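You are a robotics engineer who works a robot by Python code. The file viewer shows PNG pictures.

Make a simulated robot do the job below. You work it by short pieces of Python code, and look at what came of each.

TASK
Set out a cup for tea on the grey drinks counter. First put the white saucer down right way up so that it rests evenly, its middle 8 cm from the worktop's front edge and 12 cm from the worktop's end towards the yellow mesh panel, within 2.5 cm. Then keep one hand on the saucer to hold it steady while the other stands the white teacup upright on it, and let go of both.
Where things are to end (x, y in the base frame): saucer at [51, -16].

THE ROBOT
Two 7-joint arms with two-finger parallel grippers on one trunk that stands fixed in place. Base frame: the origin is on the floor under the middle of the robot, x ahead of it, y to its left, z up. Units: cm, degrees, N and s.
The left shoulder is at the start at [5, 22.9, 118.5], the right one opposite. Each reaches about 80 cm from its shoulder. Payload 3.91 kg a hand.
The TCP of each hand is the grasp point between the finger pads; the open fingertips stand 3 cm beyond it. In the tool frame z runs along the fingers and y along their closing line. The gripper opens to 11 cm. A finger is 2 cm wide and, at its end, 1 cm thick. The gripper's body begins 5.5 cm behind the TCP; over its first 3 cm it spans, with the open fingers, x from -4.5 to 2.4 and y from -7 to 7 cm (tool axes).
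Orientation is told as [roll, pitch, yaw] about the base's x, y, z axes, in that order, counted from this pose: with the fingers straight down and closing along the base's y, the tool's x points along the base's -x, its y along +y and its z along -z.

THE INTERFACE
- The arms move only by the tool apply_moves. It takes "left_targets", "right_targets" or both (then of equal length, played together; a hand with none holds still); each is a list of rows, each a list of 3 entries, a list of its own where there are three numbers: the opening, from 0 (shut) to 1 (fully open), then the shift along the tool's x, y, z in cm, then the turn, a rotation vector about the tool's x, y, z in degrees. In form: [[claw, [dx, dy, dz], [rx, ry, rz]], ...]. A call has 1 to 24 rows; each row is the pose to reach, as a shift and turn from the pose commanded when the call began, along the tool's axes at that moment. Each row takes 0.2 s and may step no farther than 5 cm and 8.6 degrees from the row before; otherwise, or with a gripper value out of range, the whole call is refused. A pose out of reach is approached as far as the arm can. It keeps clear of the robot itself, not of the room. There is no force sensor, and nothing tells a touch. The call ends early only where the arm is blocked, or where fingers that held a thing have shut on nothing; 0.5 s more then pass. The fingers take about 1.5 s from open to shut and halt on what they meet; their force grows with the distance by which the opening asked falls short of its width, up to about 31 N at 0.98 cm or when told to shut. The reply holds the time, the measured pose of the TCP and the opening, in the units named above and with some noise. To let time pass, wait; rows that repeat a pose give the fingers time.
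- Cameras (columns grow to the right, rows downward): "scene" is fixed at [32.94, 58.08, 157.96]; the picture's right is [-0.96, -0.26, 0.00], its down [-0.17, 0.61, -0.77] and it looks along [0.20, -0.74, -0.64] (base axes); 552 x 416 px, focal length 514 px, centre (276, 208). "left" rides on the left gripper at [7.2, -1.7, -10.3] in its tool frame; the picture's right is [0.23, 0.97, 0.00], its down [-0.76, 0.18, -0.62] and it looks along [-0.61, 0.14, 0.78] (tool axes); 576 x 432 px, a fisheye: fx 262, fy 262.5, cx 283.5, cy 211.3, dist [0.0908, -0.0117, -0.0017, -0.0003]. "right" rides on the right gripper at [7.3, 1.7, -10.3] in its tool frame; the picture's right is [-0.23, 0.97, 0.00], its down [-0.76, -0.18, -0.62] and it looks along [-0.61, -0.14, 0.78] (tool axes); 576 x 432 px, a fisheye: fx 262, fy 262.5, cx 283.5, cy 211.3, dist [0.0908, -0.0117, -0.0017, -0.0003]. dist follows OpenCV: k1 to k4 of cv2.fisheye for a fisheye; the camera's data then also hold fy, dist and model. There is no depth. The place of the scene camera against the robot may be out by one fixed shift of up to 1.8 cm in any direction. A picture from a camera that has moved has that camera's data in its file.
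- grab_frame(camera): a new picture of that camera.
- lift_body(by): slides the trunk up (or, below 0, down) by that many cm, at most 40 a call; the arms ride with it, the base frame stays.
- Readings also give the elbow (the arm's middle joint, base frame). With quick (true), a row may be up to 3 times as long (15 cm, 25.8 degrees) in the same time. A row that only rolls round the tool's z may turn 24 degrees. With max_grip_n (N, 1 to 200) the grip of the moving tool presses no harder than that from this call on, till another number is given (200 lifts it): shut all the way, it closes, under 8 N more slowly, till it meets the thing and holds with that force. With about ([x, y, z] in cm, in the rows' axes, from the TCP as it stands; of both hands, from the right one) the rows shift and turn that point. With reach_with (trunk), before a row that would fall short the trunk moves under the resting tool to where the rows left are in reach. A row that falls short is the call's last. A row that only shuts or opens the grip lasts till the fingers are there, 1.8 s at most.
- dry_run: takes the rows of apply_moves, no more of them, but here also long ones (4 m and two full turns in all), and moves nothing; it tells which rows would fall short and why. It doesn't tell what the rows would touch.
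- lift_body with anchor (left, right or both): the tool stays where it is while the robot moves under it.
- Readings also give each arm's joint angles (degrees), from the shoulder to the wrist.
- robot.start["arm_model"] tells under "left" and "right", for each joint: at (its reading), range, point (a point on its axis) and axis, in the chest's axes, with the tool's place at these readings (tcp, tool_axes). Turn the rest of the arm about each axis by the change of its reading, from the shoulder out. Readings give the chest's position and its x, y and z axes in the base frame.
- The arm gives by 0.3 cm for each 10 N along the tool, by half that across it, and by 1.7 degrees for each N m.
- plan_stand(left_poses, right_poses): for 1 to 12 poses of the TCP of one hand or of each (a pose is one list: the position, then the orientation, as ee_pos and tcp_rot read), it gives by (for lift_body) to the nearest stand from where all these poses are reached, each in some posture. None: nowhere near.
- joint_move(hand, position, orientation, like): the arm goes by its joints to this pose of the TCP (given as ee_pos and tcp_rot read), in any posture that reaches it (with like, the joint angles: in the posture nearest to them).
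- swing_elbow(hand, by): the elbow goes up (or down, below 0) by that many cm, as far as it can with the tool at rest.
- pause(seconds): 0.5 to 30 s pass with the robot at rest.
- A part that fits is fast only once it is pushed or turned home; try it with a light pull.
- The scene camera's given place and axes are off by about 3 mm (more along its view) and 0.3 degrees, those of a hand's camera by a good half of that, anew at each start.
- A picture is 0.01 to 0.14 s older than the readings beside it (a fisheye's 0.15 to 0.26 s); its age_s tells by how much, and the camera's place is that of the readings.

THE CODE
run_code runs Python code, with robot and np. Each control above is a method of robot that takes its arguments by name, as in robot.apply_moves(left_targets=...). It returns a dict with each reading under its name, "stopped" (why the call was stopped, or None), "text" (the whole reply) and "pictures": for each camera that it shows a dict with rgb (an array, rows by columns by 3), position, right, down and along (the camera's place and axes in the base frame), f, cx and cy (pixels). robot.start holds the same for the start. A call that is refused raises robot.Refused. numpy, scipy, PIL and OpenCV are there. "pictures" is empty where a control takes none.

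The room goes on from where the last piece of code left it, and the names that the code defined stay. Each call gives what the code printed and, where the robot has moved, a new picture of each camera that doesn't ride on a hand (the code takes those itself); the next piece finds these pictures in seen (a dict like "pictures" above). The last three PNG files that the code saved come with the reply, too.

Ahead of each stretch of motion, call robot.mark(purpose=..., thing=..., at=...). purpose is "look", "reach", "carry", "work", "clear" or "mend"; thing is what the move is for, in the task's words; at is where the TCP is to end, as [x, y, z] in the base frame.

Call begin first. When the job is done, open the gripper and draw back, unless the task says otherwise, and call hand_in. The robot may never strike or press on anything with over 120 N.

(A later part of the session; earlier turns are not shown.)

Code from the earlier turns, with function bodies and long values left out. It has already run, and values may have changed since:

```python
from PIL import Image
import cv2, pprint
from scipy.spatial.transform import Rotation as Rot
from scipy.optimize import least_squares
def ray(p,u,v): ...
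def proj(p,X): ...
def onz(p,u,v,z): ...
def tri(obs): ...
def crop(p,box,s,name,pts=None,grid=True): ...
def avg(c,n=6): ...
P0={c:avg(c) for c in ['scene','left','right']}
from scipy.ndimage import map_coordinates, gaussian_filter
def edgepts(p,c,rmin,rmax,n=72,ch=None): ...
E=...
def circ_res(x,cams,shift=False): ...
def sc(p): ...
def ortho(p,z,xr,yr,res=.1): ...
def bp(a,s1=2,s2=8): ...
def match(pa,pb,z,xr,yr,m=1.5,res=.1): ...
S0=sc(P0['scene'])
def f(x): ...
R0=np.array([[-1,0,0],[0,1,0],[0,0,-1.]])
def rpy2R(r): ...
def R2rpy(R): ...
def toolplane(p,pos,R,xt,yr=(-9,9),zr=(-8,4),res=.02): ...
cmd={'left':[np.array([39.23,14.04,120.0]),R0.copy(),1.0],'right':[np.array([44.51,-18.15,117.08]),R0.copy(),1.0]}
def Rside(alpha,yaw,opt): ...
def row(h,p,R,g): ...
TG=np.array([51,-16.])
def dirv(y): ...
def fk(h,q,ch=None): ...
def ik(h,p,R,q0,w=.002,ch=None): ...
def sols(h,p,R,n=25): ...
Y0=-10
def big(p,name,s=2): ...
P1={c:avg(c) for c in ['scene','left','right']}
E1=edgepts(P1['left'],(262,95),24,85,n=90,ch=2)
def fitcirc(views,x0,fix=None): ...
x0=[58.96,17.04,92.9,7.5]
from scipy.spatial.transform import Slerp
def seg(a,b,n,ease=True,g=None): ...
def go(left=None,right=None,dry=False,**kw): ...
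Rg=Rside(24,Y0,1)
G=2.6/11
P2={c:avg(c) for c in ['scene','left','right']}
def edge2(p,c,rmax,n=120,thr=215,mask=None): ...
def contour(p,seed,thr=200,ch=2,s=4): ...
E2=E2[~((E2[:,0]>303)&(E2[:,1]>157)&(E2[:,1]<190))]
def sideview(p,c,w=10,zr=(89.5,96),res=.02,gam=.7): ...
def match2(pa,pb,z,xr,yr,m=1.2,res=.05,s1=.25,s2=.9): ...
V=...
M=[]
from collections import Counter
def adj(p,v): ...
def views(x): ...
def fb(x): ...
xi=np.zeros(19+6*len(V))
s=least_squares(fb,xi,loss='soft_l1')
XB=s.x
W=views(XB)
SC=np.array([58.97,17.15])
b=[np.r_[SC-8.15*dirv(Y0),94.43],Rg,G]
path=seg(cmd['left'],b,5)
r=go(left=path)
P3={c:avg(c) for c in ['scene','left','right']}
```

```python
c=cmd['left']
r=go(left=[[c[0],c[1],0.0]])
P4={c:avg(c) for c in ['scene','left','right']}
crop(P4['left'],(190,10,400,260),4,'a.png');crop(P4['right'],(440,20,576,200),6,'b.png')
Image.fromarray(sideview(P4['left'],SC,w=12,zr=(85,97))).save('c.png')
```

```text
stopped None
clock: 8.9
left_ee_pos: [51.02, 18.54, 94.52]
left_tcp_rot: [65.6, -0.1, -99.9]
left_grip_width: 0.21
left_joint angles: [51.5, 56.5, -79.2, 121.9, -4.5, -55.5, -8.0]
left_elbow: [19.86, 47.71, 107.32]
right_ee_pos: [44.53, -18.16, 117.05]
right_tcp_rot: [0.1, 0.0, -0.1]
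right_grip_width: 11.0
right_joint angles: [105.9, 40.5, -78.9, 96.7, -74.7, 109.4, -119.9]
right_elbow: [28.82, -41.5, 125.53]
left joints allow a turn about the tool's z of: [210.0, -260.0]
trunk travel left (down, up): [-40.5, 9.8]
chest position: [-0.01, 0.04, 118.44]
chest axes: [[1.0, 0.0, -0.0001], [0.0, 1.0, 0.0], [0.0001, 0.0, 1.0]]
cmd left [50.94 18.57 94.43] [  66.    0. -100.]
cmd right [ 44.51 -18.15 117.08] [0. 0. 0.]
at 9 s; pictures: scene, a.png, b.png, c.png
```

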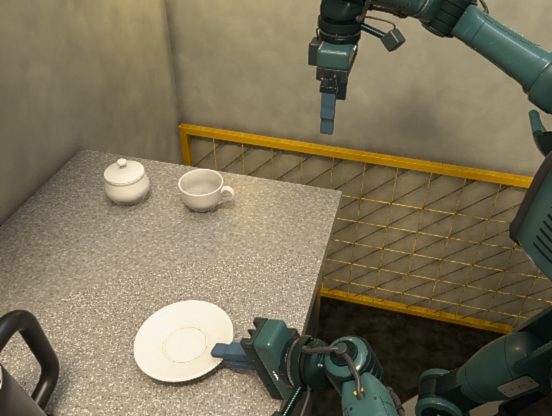

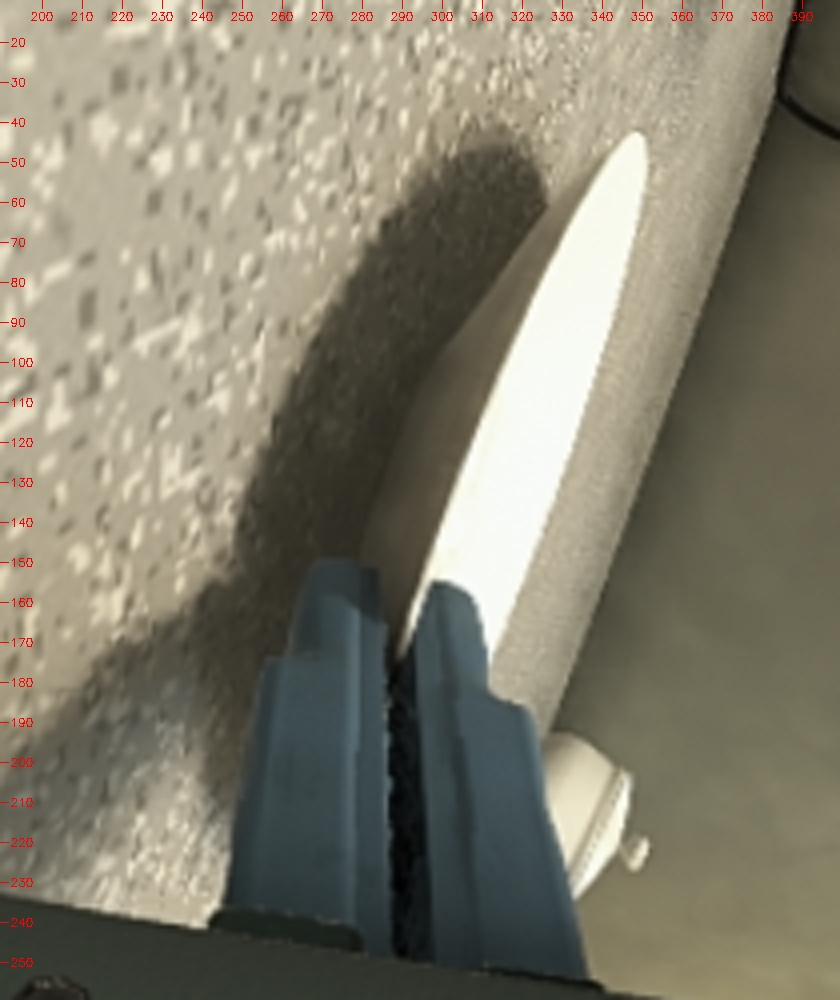

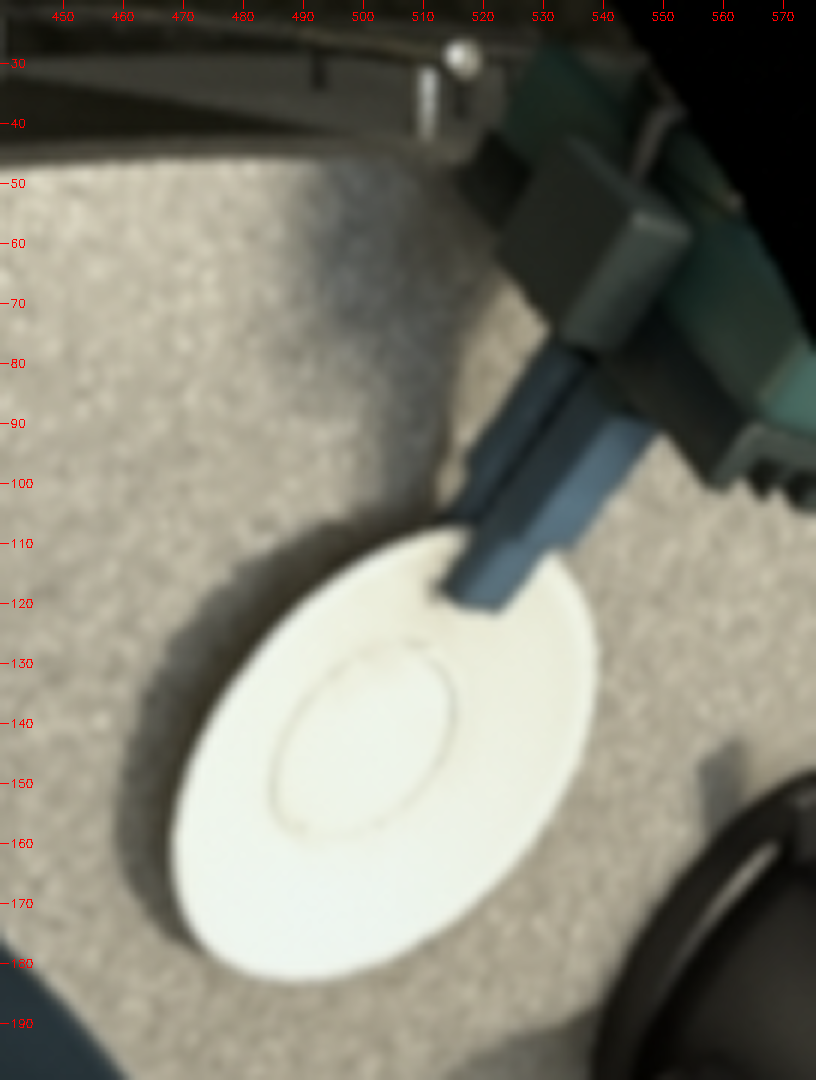

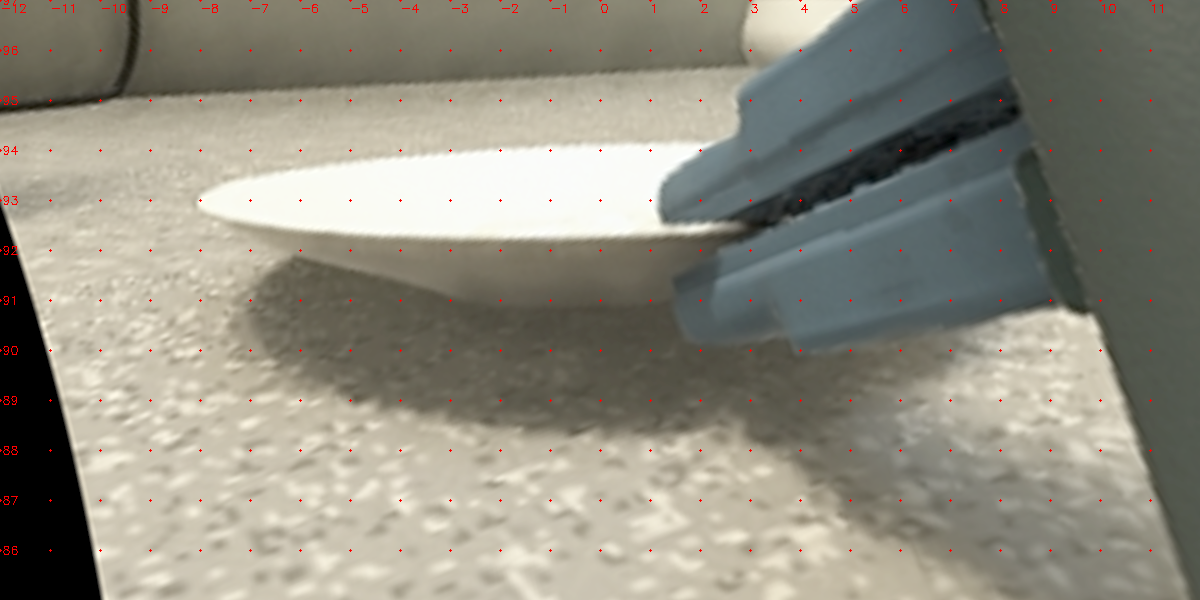

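```python
def cal(c,p):
    if c=='scene': return adj(sc(p),XB[12:18])
    return adj(p,XB[0:6] if c=='left' else XB[6:12])
def circle(x,r,n=721):
    a=np.linspace(0,2*np.pi,n);Rm=Rot.from_rotvec([x[3],x[4],0],degrees=True).as_matrix()
    return x[:3]+np.c_[r*np.cos(a),r*np.sin(a),0*a]@Rm.T
def snap(p,x,r,win,n=121,thr=30,lo=195):
    uv=proj(p,circle(x,r,n));t=np.gradient(uv,axis=0);t/=np.linalg.norm(t,axis=1)[:,None];nn=np.c_[t[:,1],-t[:,0]]
    if np.mean(((uv-uv.mean(0))*nn).sum(1))<0: nn=-nn
    g=p['rgb'][...,2].astype(float);out=[];ss=np.arange(-win,win,.1)
    for u,k in zip(uv[:-1],nn[:-1]):
        v=map_coordinates(g,[u[1]+ss*k[1],u[0]+ss*k[0]],order=1);dv=v[15:]-v[:-15]
        ii=np.where((dv<-thr)&(v[:-15]>lo))[0]
        if len(ii)==0: continue
        j=ii[0]+np.argmin(dv[ii[0]:ii[0]+20]);out.append(u+(ss[j]+.75)*k)
    return np.array(out)
def fitpose(P,x,cams=('scene','left','right'),r=7.5,wins=(10,5,3.5),show=False):
    x=np.array(x,float);C={c:cal(c,P[c]) for c in cams}
    for win in wins:
        Es={c:snap(C[c],x,r,win*(1.5 if c=='left' else 1),lo=175) for c in cams}
        def f(x):
            res=[]
            for c in cams:
                e=Es[c]
                if len(e)==0: continue
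                uv=proj(C[c],circle(x,r));t=np.gradient(uv,axis=0);t/=np.linalg.norm(t,axis=1)[:,None]
                i=np.argmin(((e[:,None]-uv[None])**2).sum(2),1);d=e-uv[i];res+=list(d[:,0]*t[i,1]-d[:,1]*t[i,0])
            return res
        s=least_squares(f,x,loss='cauchy',f_scale=.7);x=s.x
    if show:
        for c,n in zip(cams,'abc'):
            uv=proj(C[c],circle(x,r,121));H,Wd=P[c]['rgb'].shape[:2]
            bx=(max(0,int(uv[:,0].min()-25)),max(0,int(uv[:,1].min()-25)),min(Wd,int(uv[:,0].max()+25)),min(H,int(uv[:,1].max()+25)))
            crop(P[c],bx,max(2,900//max(bx[2]-bx[0],bx[3]-bx[1])),n+'.png',uv)
    return x,np.median(np.abs(s.fun)),{c:len(Es[c]) for c in cams}
print('flat',fitpose(P3,[58.97,17.15,93.05,0,0]))
print('flat sr',fitpose(P3,[58.97,17.15,93.05,0,0],cams=('scene','right')))
print('flat l',fitpose(P3,[58.97,17.15,93.05,0,0],cams=('left',)))
x4=fitpose(P4,[59.3,17.1,93.4,1,5],show=True);print(x4);x4=x4[0]
print('held sr',fitpose(P4,x4,cams=('scene','right')))
print('held l',fitpose(P4,x4,cams=('left',)))
def intool(x,r,h='left'):
    R=rpy2R(r[h+'_tcp_rot']);n=Rot.from_rotvec([x[3],x[4],0],degrees=True).apply([0,0,1])
    return R.T@(x[:3]-np.array(r[h+'_ee_pos'])),R.T@n
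ct,nt=intool(x4,r);print(ct,nt,np.degrees(np.arctan2(-nt[2],nt[1])))
Y1=-38
def carrypath(a,b,n,zpk,zt0=.3,zt1=.7,d0=.12):
    out=[];sl=Slerp([0,1],Rot.from_matrix([a[1],b[1]]));sm=lambda t:(lambda u:u*u*(3-2*u))(np.clip(t,0,1))
    for i in range(1,n+1):
        t=i/n;s=sm((t-d0)/(1-d0-.04));p=a[0]+(b[0]-a[0])*s
        p[2]=a[0][2]+(zpk-a[0][2])*sm(t/zt0)+(b[0][2]-zpk)*sm((t-zt1)/(1-zt1))
        out.append([p,sl(s).as_matrix(),b[2]])
    return out
Rp=Rside(18.5,Y1,1);b=[np.r_[TG,93.1+2.5]-Rp@ct,Rp,0.0];print(b[0])
path=carrypath(cmd['left'],b,20,99)
_=go(left=path,dry=True)
```

```text
flat (array([58.94, 17.16, 93.12,  0.06, -0.03]), np.float64(0.2999999929456416), {'scene': 108, 'left': 118, 'right': 99})
flat sr (array([58.93, 17.18, 93.05,  0.06, -0.35]), np.float64(0.15342403213465183), {'scene': 108, 'right': 100})
flat l (array([59.19, 17.02, 93.08, -0.23, -0.33]), np.float64(0.13450290247991764), {'left': 117})
(array([59.31, 17.02, 93.51,  1.24,  4.41]), np.float64(0.30610869881123665), {'scene': 112, 'left': 73, 'right': 110})
held sr (array([59.34, 17.04, 93.42,  1.08,  4.52]), np.float64(0.1553738682722688), {'scene': 112, 'right': 110})
held l (array([58.3 , 17.12, 93.74,  1.06,  4.64]), np.float64(0.11177101979860071), {'left': 71})
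[-0.07  2.56  8.09] [-0.01  0.94 -0.34] 19.836864359467768
[ 44.36 -10.72  95.74]
every row is in reach
at 9 s; pictures: scene, a.png, b.png, c.png
```

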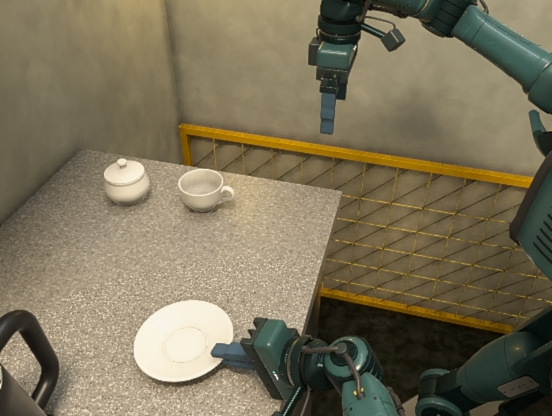

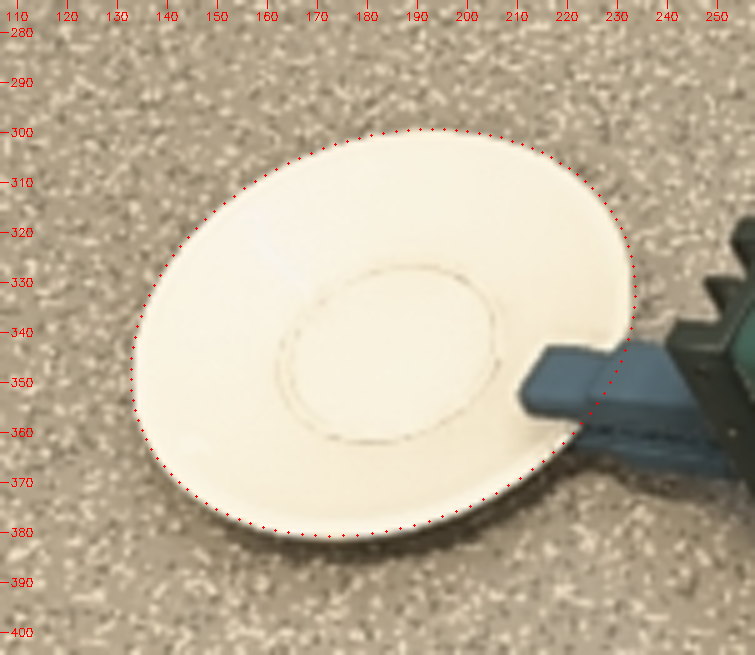

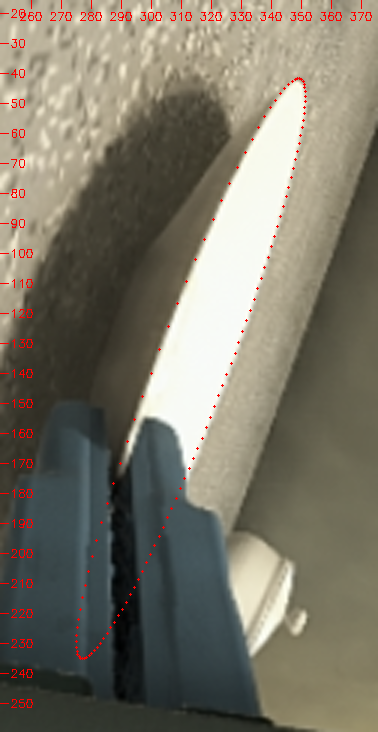

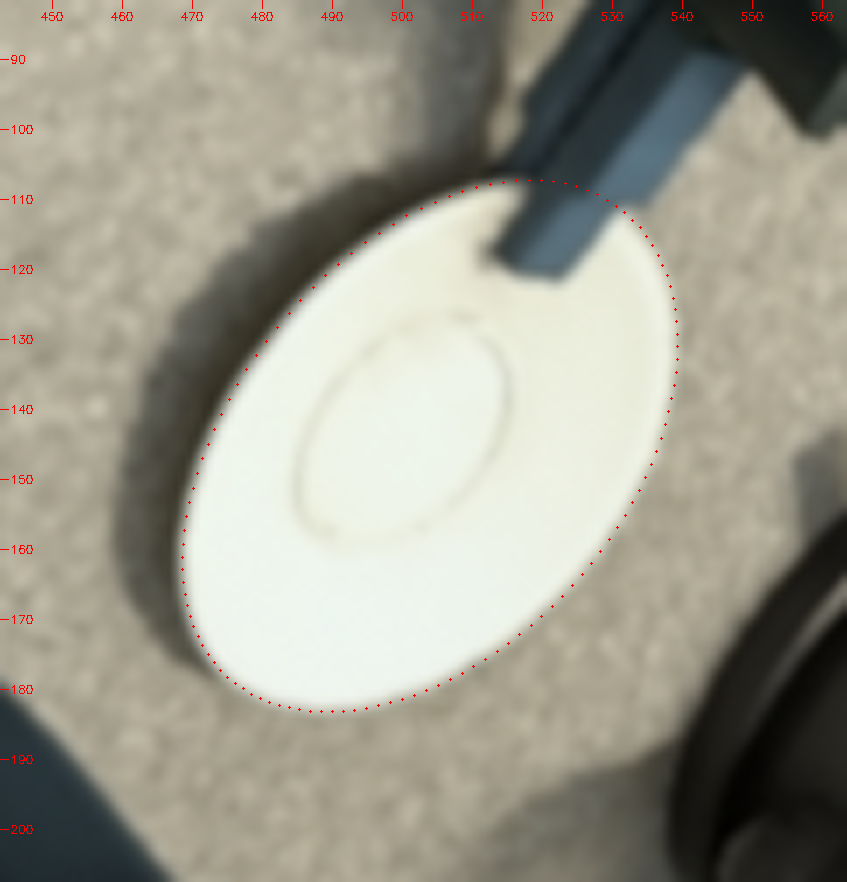

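```python
robot.mark(purpose='carry',thing='white saucer',at=[44.4,-10.7,93.3])
r=go(left=path)
P5={c:avg(c) for c in ['scene','left','right']}
big(P5['left'],'a.png');big(P5['right'],'b.png')
```

```text
stopped stopped in row 9 (left hand): the held thing left the tool; the commanded pose is now the measured one
clock: 11.0
left_ee_pos: [49.32, 10.56, 99.17]
left_tcp_rot: [67.8, -0.4, -107.8]
left_grip_width: 0.0
left_joint angles: [55.7, 47.9, -78.3, 127.0, 0.0, -61.9, -14.8]
left_elbow: [23.52, 44.62, 106.28]
right_ee_pos: [44.52, -18.16, 117.05]
right_tcp_rot: [0.0, 0.0, -0.1]
right_grip_width: 11.0
right_joint angles: [105.9, 40.5, -78.9, 96.7, -74.7, 109.4, -119.9]
right_elbow: [28.82, -41.5, 125.53]
left joints allow a turn about the tool's z of: [210.0, -210.0]
trunk travel left (down, up): [-40.5, 9.8]
chest position: [-0.02, 0.05, 118.44]
chest axes: [[1.0, 0.0, 0.0], [0.0, 1.0, -0.0001], [0.0, 0.0001, 1.0]]
stopped in row 9 (left hand): the held thing left the tool; the commanded pose is now the measured one
cmd left [ 44.36 -10.72  95.74] [  71.5    0.  -128. ]
cmd right [ 44.51 -18.15 117.08] [0. 0. 0.]
at 11 s; pictures: scene, a.png, b.png
```

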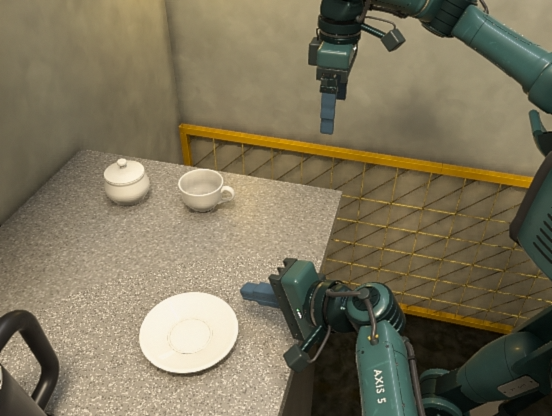

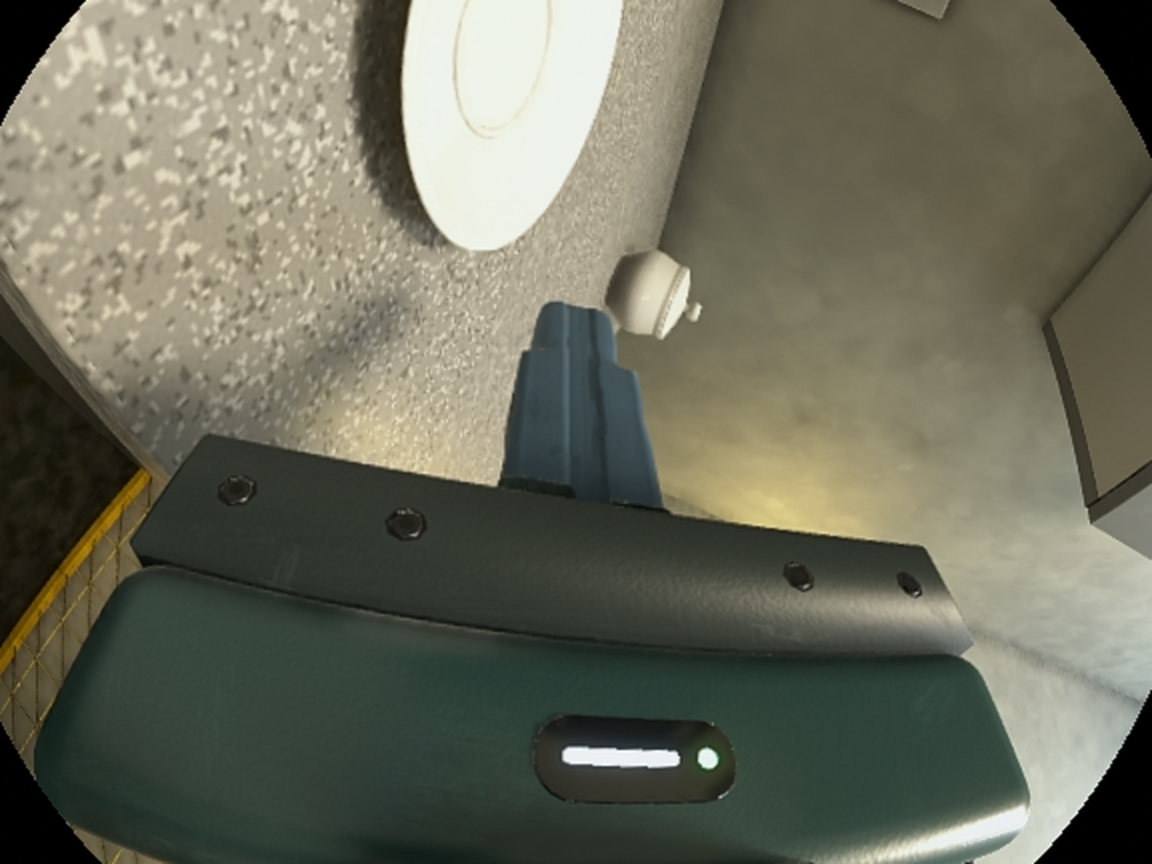

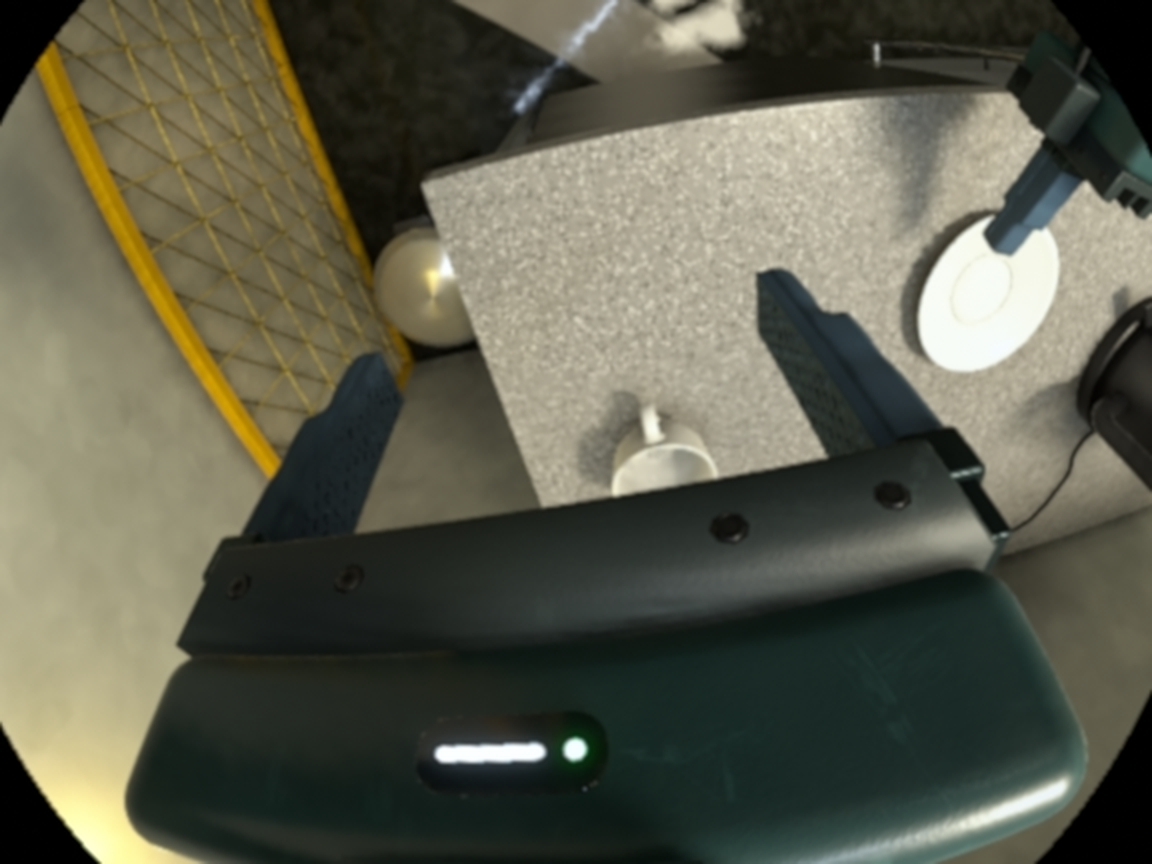

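```python
cmd['left']=[np.array(r['left_ee_pos']),rpy2R(r['left_tcp_rot']),0.0]
x5=fitpose(P5,[58.9,14.6,93.05,0,0],show=True);print(x5);x5=x5[0]
print(fitpose(P5,x5,cams=('scene','right')))
r5=r
# compare finger geometry closed now and holding before
Image.fromarray(np.hstack([toolplane(cal('left',P4['left']),[51.02,18.54,94.52],rpy2R([65.6,-.1,-99.9]),1.0,yr=(-3,3),zr=(-3,6),res=.012),toolplane(cal('left',P5['left']),r['left_ee_pos'],rpy2R(r['left_tcp_rot']),1.0,yr=(-3,3),zr=(-3,6),res=.012)])).save('c.png')
print(robot.grab_frame(camera='scene')['text'])
```

```text
(array([59.27, 15.14, 93.1 , -0.41, -0.68]), np.float64(0.2499994362728719), {'scene': 120, 'left': 68, 'right': 103})
(array([59.3 , 15.17, 93.05, -0.04, -0.42]), np.float64(0.14762704150878825), {'scene': 120, 'right': 104})
taken
at 11 s; pictures: a.png, b.png, c.png
```

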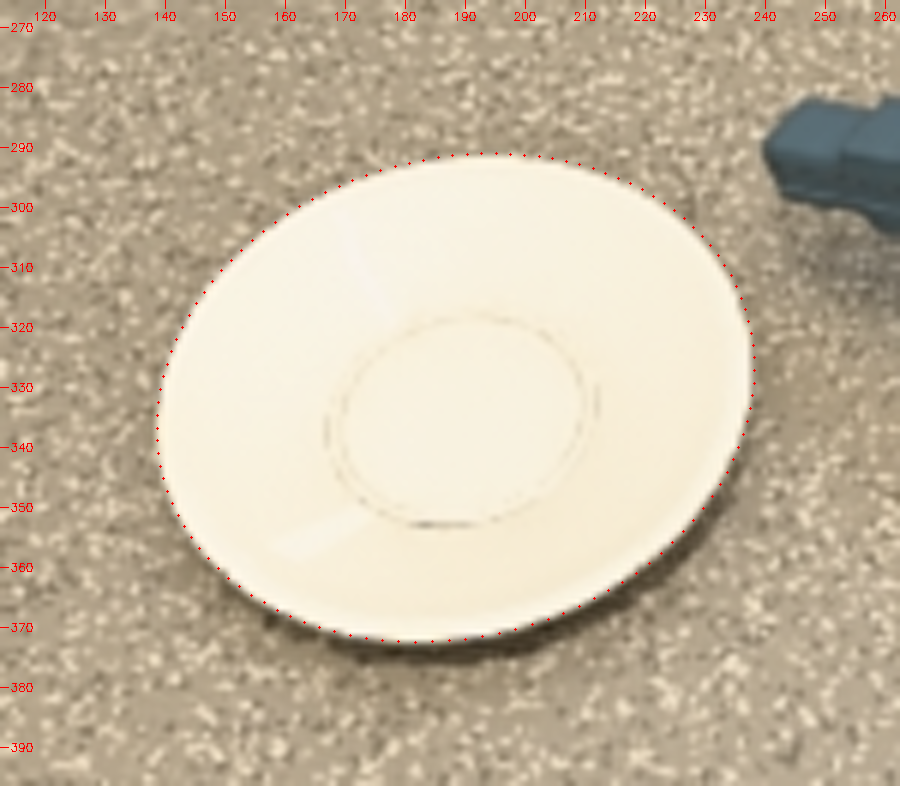

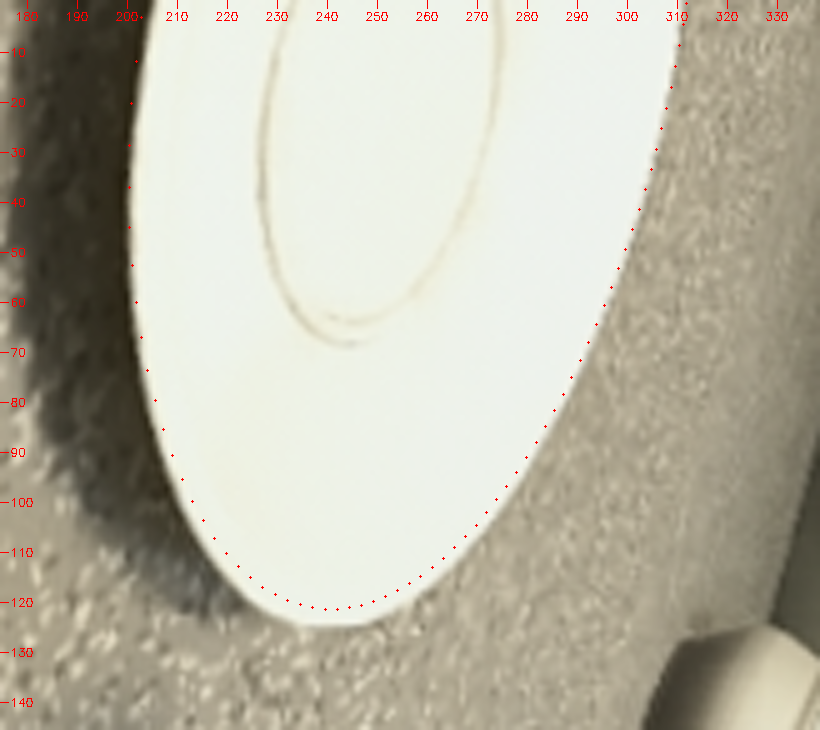

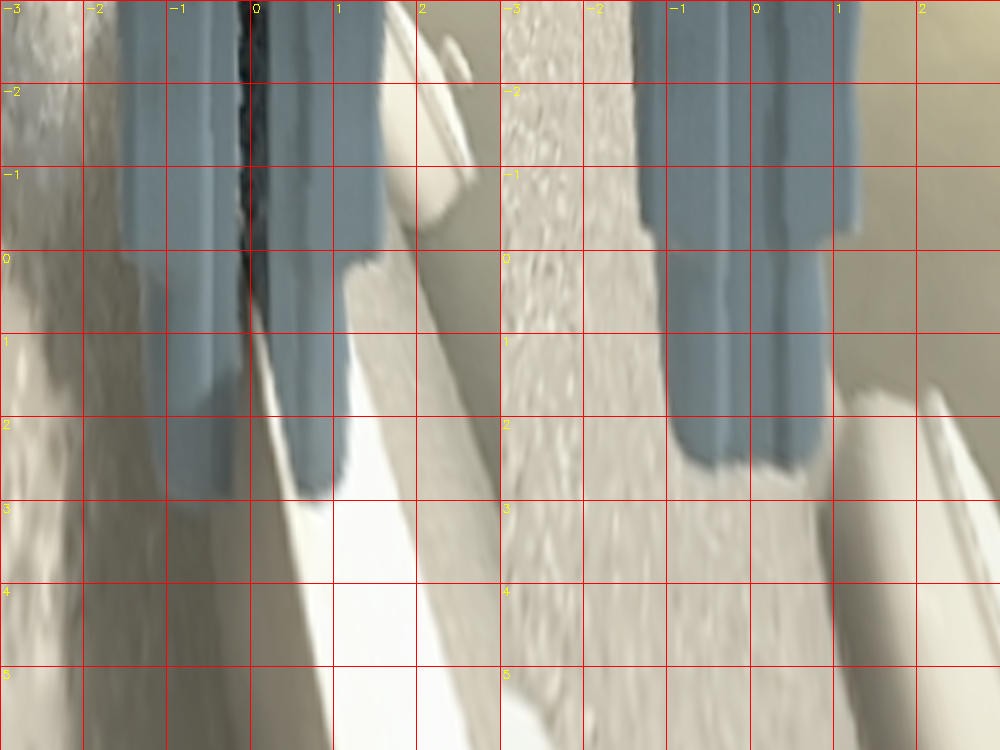

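```python
CAMT={}
for h,pp in [('left',np.array([39.22,14.05,120.02])),('right',np.array([44.51,-18.17,117.06]))]:
    p=P0[h];print(h,R0.T@(p['position']-pp))
CAMT={'left':(np.array([7.2,-1.7,-10.3]),np.array([[.23,.97,0],[-.76,.18,-.62],[-.61,.14,.78]]).T),'right':(np.array([7.3,1.7,-10.3]),np.array([[-.23,.97,0],[-.76,-.18,-.62],[-.61,-.14,.78]]).T)}
# mount from readings at rest
def mount(p,pos,rpy):
    R=rpy2R(rpy);return R.T@(p['position']-np.array(pos)),R.T@np.c_[p['right'],p['down'],p['along']]
CAMT['left']=mount(P0['left'],[39.2,14.07,120.04],[-.1,-.1,-.1]);CAMT['right']=mount(P0['right'],[44.51,-18.17,117.06],[.07,0,-.1]);print(CAMT)
def tcp(P,h):
    p=P[h];R=Rot.from_matrix(np.c_[p['right'],p['down'],p['along']]@CAMT[h][1].T).as_matrix();return p['position']-R@CAMT[h][0],R
for P in (P1,P2,P3,P4,P5):
    t=tcp(P,'left');print(t[0],R2rpy(t[1]))
```

```text
left [  7.13  -1.67 -10.36]
right [  7.19   1.82 -10.41]
{'left': (array([  7.09,  -1.72, -10.35]), array([[ 0.23, -0.76, -0.61],
       [ 0.97,  0.18,  0.14],
       [-0.  , -0.62,  0.78]])), 'right': (array([  7.19,   1.82, -10.41]), array([[-0.23, -0.76, -0.61],
       [ 0.97, -0.18, -0.14],
       [ 0.  , -0.62,  0.78]]))}
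[ 44.8   19.65 101.32] [ 64.91  -0.03 -99.97]
[48.56 19.16 94.74] [ 65.81  -0.   -99.89]
[51.11 18.66 94.41] [  65.84    0.02 -100.01]
[51.11 18.68 94.46] [  65.58   -0.1  -100.03]
[49.35 10.53 99.13] [  67.7    -0.23 -107.72]
at 11 s; pictures: none, as the robot has not moved
```

```python
cmd['left']=[np.array([49.3,10.54,99.15]),rpy2R([67.8,-.3,-107.78]),0.0]
SC=np.array([59.3,15.16]);Y0=-15;G=3.2/11;Rg=Rside(21.5,Y0,1)
robot.mark(purpose='mend',thing='white saucer',at=[52.4,17.0,94.5])
b=[np.r_[SC-10.6*dirv(Y0),94.9],Rg,G]
path=seg(cmd['left'],b,8)
for i,w in enumerate(path):
    t=(i+1)/8;w[0][0]-=.4*np.sin(np.pi*t)**2;w[0][2]+=.7*np.sin(np.pi*t)**2;w[2]=min(G,(i+1)*.12)
r=go(left=path)
P6={c:avg(c) for c in ['scene','left','right']}
t=tcp(P6,'left');print(t[0],R2rpy(t[1]))
print(fitpose(P6,x5))
crop(P6['left'],(190,10,400,260),4,'a.png')
Image.fromarray(sideview(P6['left'],SC,w=12,zr=(85,97))).save('c.png')
```

```text
stopped None
clock: 13.1
left_ee_pos: [49.1, 17.88, 95.04]
left_tcp_rot: [68.3, -0.1, -105.0]
left_grip_width: 3.24
left_joint angles: [47.6, 59.5, -77.4, 125.3, -9.2, -50.6, -8.2]
left_elbow: [18.05, 48.49, 107.19]
right_ee_pos: [44.52, -18.17, 117.05]
right_tcp_rot: [0.1, 0.0, -0.1]
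right_grip_width: 11.0
right_joint angles: [105.9, 40.5, -78.9, 96.7, -74.7, 109.4, -119.9]
right_elbow: [28.82, -41.5, 125.53]
left joints allow a turn about the tool's z of: [210.0, -270.0]
trunk travel left (down, up): [-40.5, 9.8]
chest position: [-0.02, 0.04, 118.44]
chest axes: [[1.0, 0.0, -0.0001], [0.0, 1.0, 0.0], [0.0001, 0.0, 1.0]]
cmd left [49.06 17.9  94.9 ] [  68.5    0.  -105. ]
cmd right [ 44.51 -18.15 117.08] [0. 0. 0.]
[49.21 17.95 94.88] [  68.14   -0.01 -105.08]
(array([59.33, 15.14, 93.01, -0.12, -0.23]), np.float64(0.1523376802699466), {'scene': 110, 'left': 120, 'right': 109})
at 13 s; pictures: scene, a.png, c.png
```

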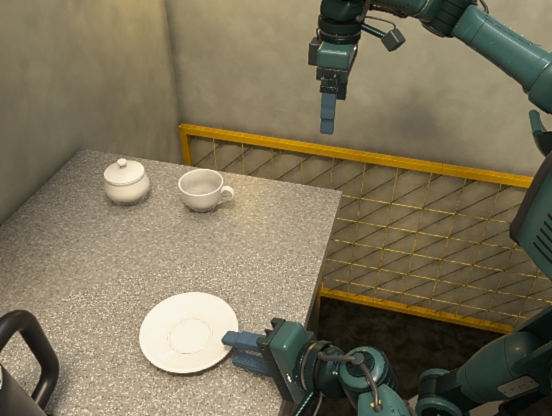

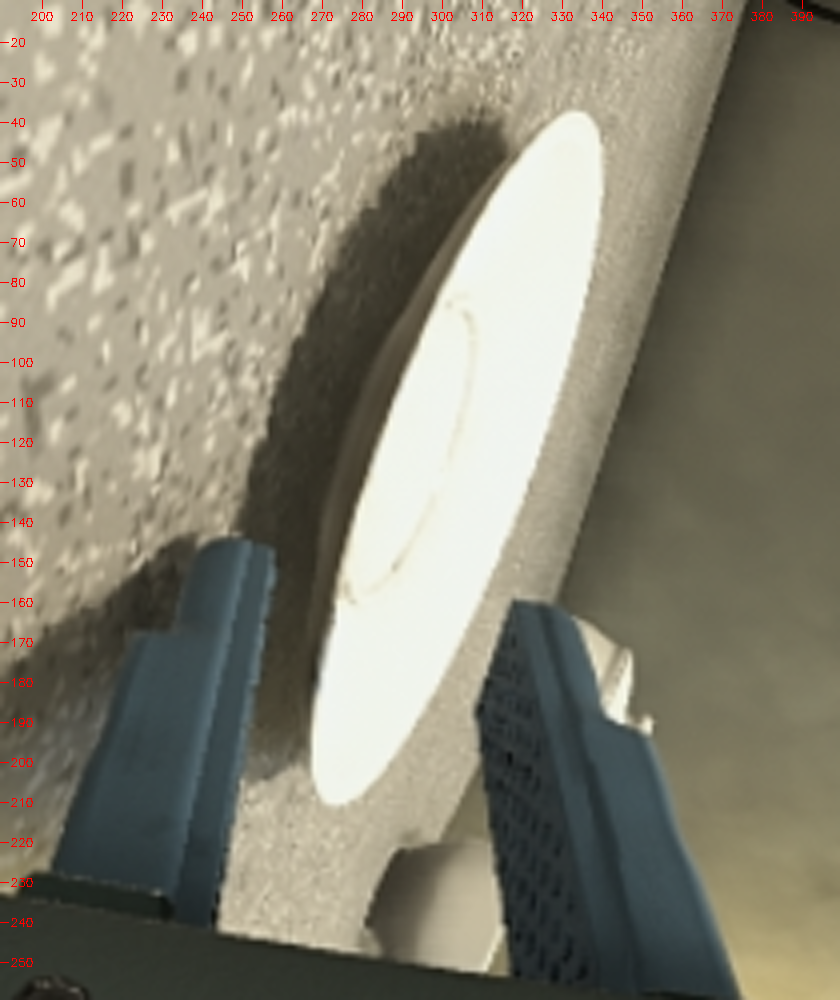

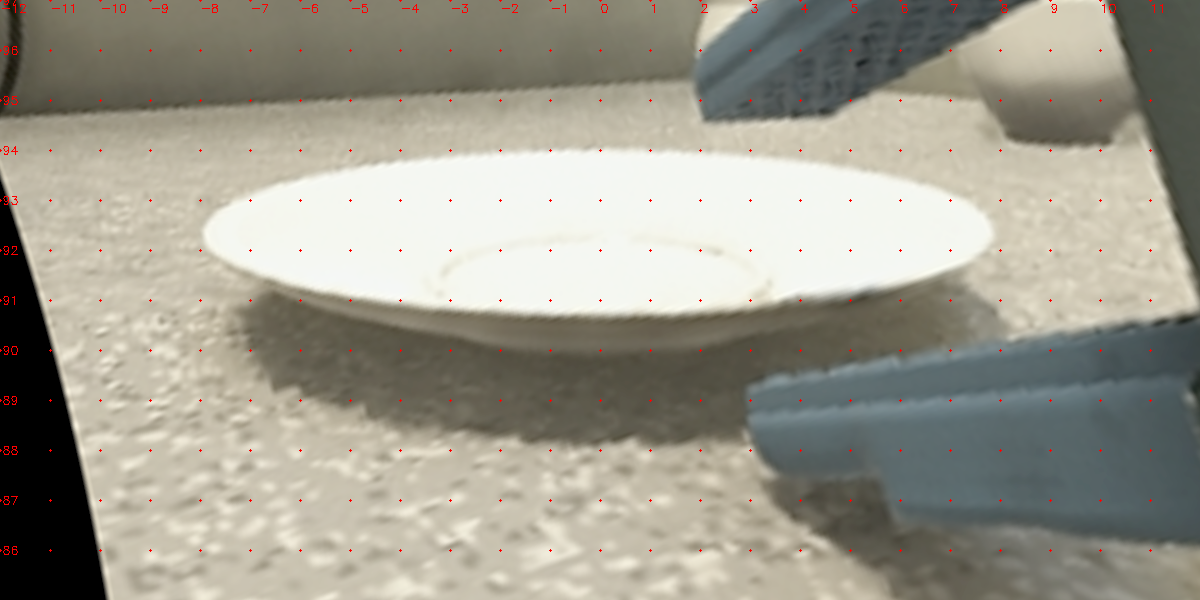

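```python
b=[np.r_[SC-7.05*dirv(Y0),94.4],Rg,G]
path=seg(cmd['left'],b,6)
for w,z in zip(path,[94.78,94.58,94.44,94.4,94.4,94.4]): w[0][2]=z
r=go(left=path)
P7={c:avg(c) for c in ['scene','left','right']}
t=tcp(P7,'left');print(t[0],R2rpy(t[1]))
print(fitpose(P7,x5),fitpose(P7,x5,cams=('scene','right')))
crop(P7['left'],(190,10,400,260),4,'a.png');crop(P7['right'],(440,20,576,200),6,'b.png')
Image.fromarray(sideview(P7['left'],SC,w=12,zr=(85,97))).save('c.png')
```

```text
stopped None
clock: 15.0
left_ee_pos: [52.21, 17.06, 94.54]
left_tcp_rot: [68.3, 0.2, -105.0]
left_grip_width: 3.22
left_joint angles: [49.7, 54.9, -77.0, 118.4, -6.8, -48.3, -10.2]
left_elbow: [19.96, 47.13, 106.31]
right_ee_pos: [44.46, -18.18, 117.07]
right_tcp_rot: [0.1, 0.0, -0.1]
right_grip_width: 11.0
right_joint angles: [105.9, 40.5, -78.9, 96.7, -74.7, 109.4, -119.9]
right_elbow: [28.66, -41.43, 125.54]
left joints allow a turn about the tool's z of: [210.0, -250.0]
trunk travel left (down, up): [-40.5, 9.8]
chest position: [-0.07, 0.03, 118.43]
chest axes: [[1.0, 0.0, 0.0006], [0.0, 1.0, 0.0001], [-0.0006, -0.0001, 1.0]]
cmd left [52.49 16.98 94.4 ] [  68.5    0.  -105. ]
cmd right [ 44.51 -18.15 117.08] [0. 0. 0.]
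[52.53 17.1  94.57] [  68.33    0.18 -105.07]
(array([59.46, 15.12, 93.19,  0.09, -0.34]), np.float64(0.3411674463411686), {'scene': 106, 'left': 120, 'right': 100}) (array([59.46, 15.13, 93.12,  0.13, -0.35]), np.float64(0.15683468933785044), {'scene': 106, 'right': 99})
at 15 s; pictures: scene, a.png, b.png, c.png
```

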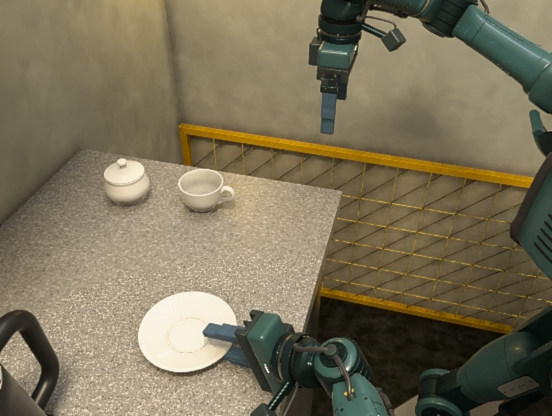

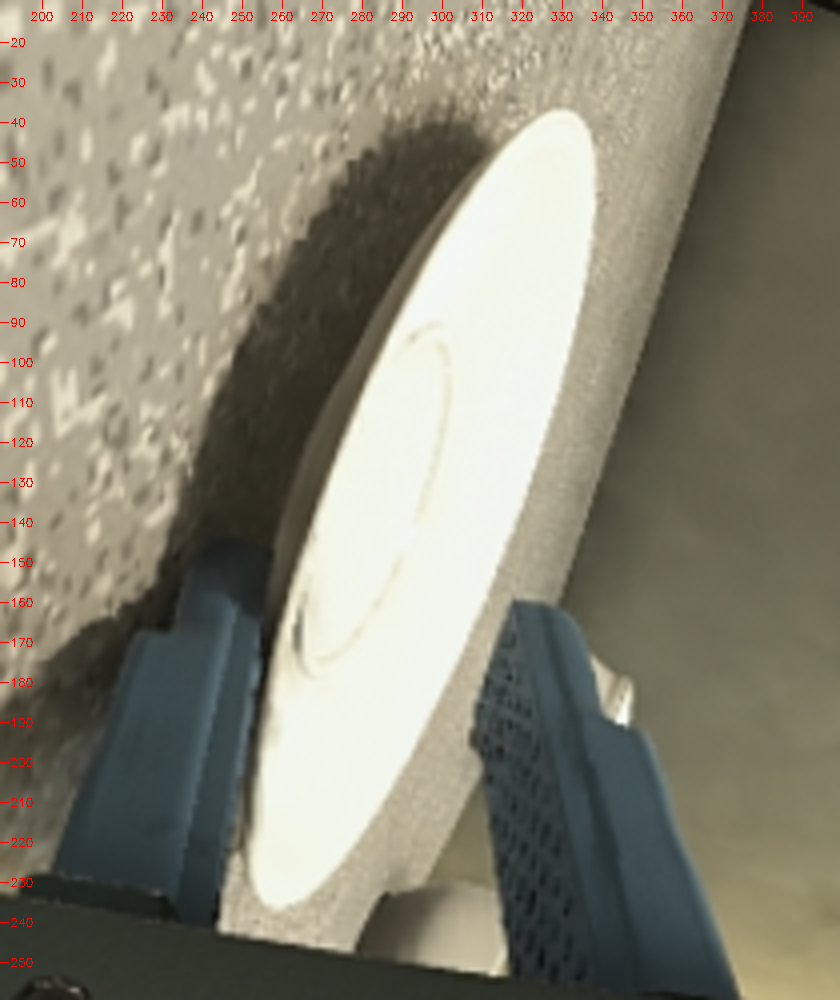

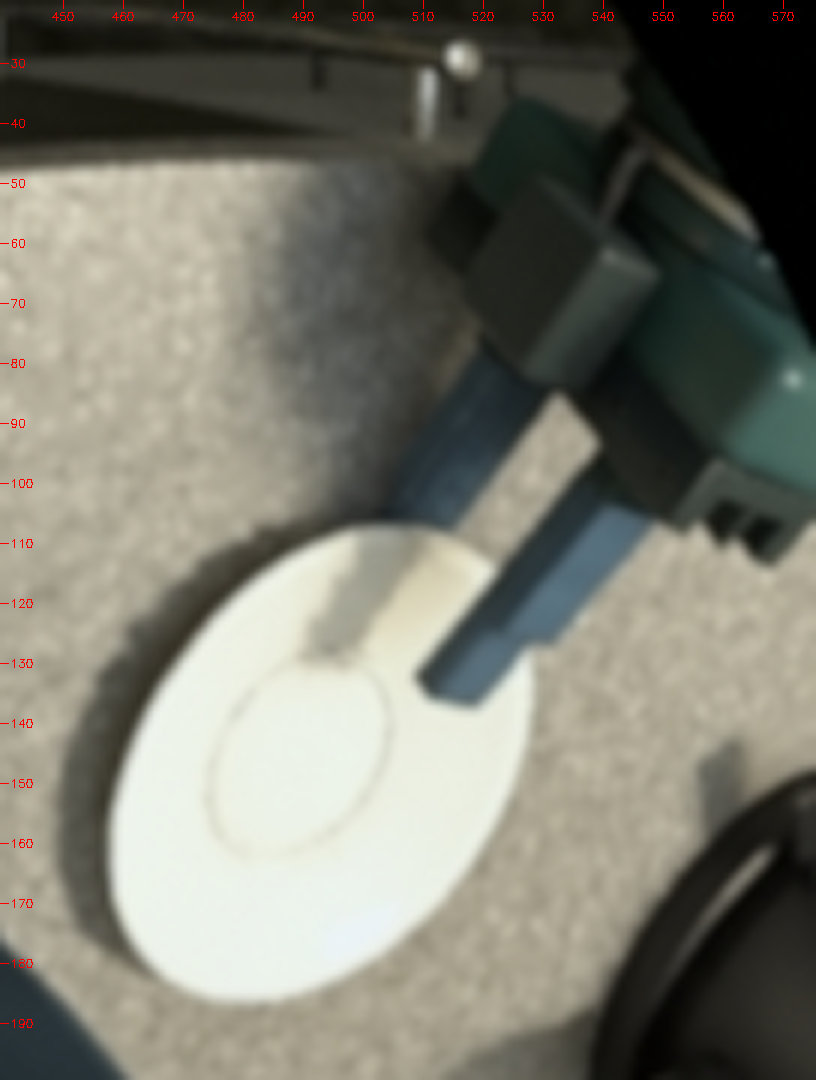

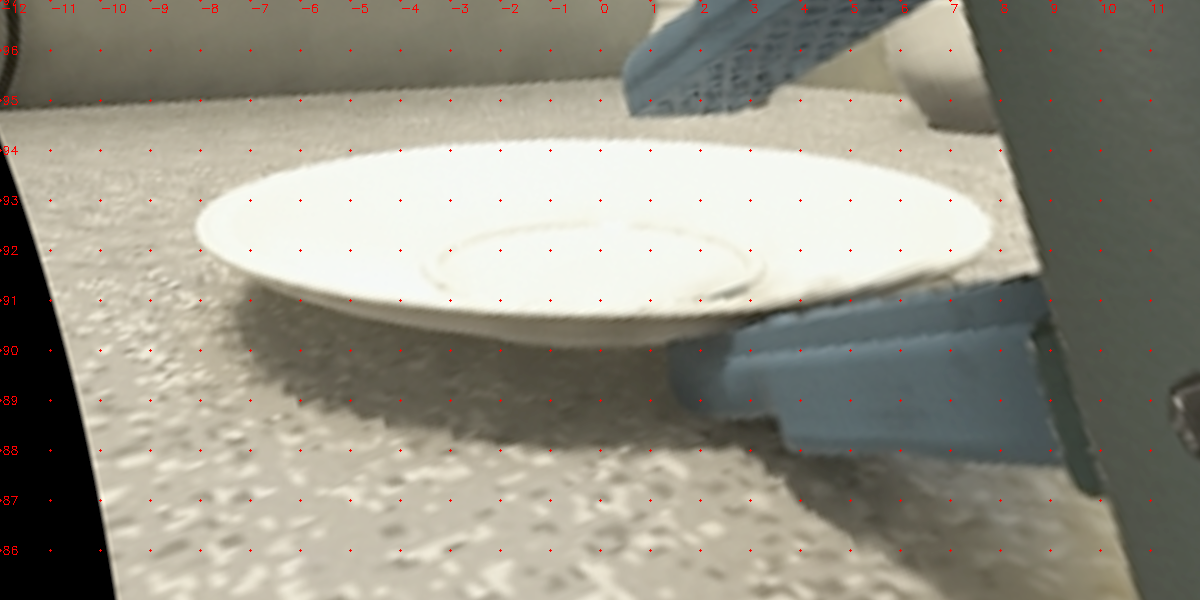

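```python
c=cmd['left']
r=go(left=[[c[0],c[1],0.0]])
P8={c:avg(c) for c in ['scene','left','right']}
t=tcp(P8,'left');print(t[0],R2rpy(t[1]))
x8=fitpose(P8,[60,15,93.8,1,4]);print(x8);x8=x8[0]
print(fitpose(P8,x8,cams=('scene','right')))
ct,nt=intool(x8,r);print(ct,nt,np.degrees(np.arctan2(-nt[2],nt[1])))
crop(P8['left'],(190,10,400,260),4,'a.png');crop(P8['right'],(440,20,576,200),6,'b.png')
Image.fromarray(sideview(P8['left'],x8[:2],w=12,zr=(85,97))).save('c.png')
```

```text
stopped None
clock: 15.7
left_ee_pos: [52.5, 17.02, 94.46]
left_tcp_rot: [68.0, 0.1, -105.0]
left_grip_width: 0.27
left_joint angles: [49.8, 54.7, -77.0, 118.0, -6.6, -48.0, -10.4]
left_elbow: [20.16, 47.26, 106.09]
right_ee_pos: [44.54, -18.16, 117.05]
right_tcp_rot: [0.1, 0.0, -0.1]
right_grip_width: 11.0
right_joint angles: [105.9, 40.5, -78.9, 96.7, -74.7, 109.4, -119.9]
right_elbow: [29.05, -41.43, 125.51]
left joints allow a turn about the tool's z of: [210.0, -250.0]
trunk travel left (down, up): [-40.5, 9.8]
chest position: [0.01, 0.05, 118.43]
chest axes: [[1.0, 0.0, -0.0003], [0.0, 1.0, -0.0001], [0.0003, 0.0001, 1.0]]
cmd left [52.49 16.98 94.4 ] [  68.5    0.  -105. ]
cmd right [ 44.51 -18.15 117.08] [0. 0. 0.]
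[52.68 17.17 94.38] [  68.16    0.21 -105.07]
(array([60.23, 14.94, 94.03,  0.61,  2.04]), np.float64(0.2437311733138673), {'scene': 112, 'left': 70, 'right': 110})
(array([60.21, 14.96, 94.02,  0.57,  1.35]), np.float64(0.1580246899742695), {'scene': 111, 'right': 109})
[-0.01  2.6   7.59] [ 0.    0.94 -0.34] 19.869256324393252
at 16 s; pictures: scene, a.png, b.png, c.png
```

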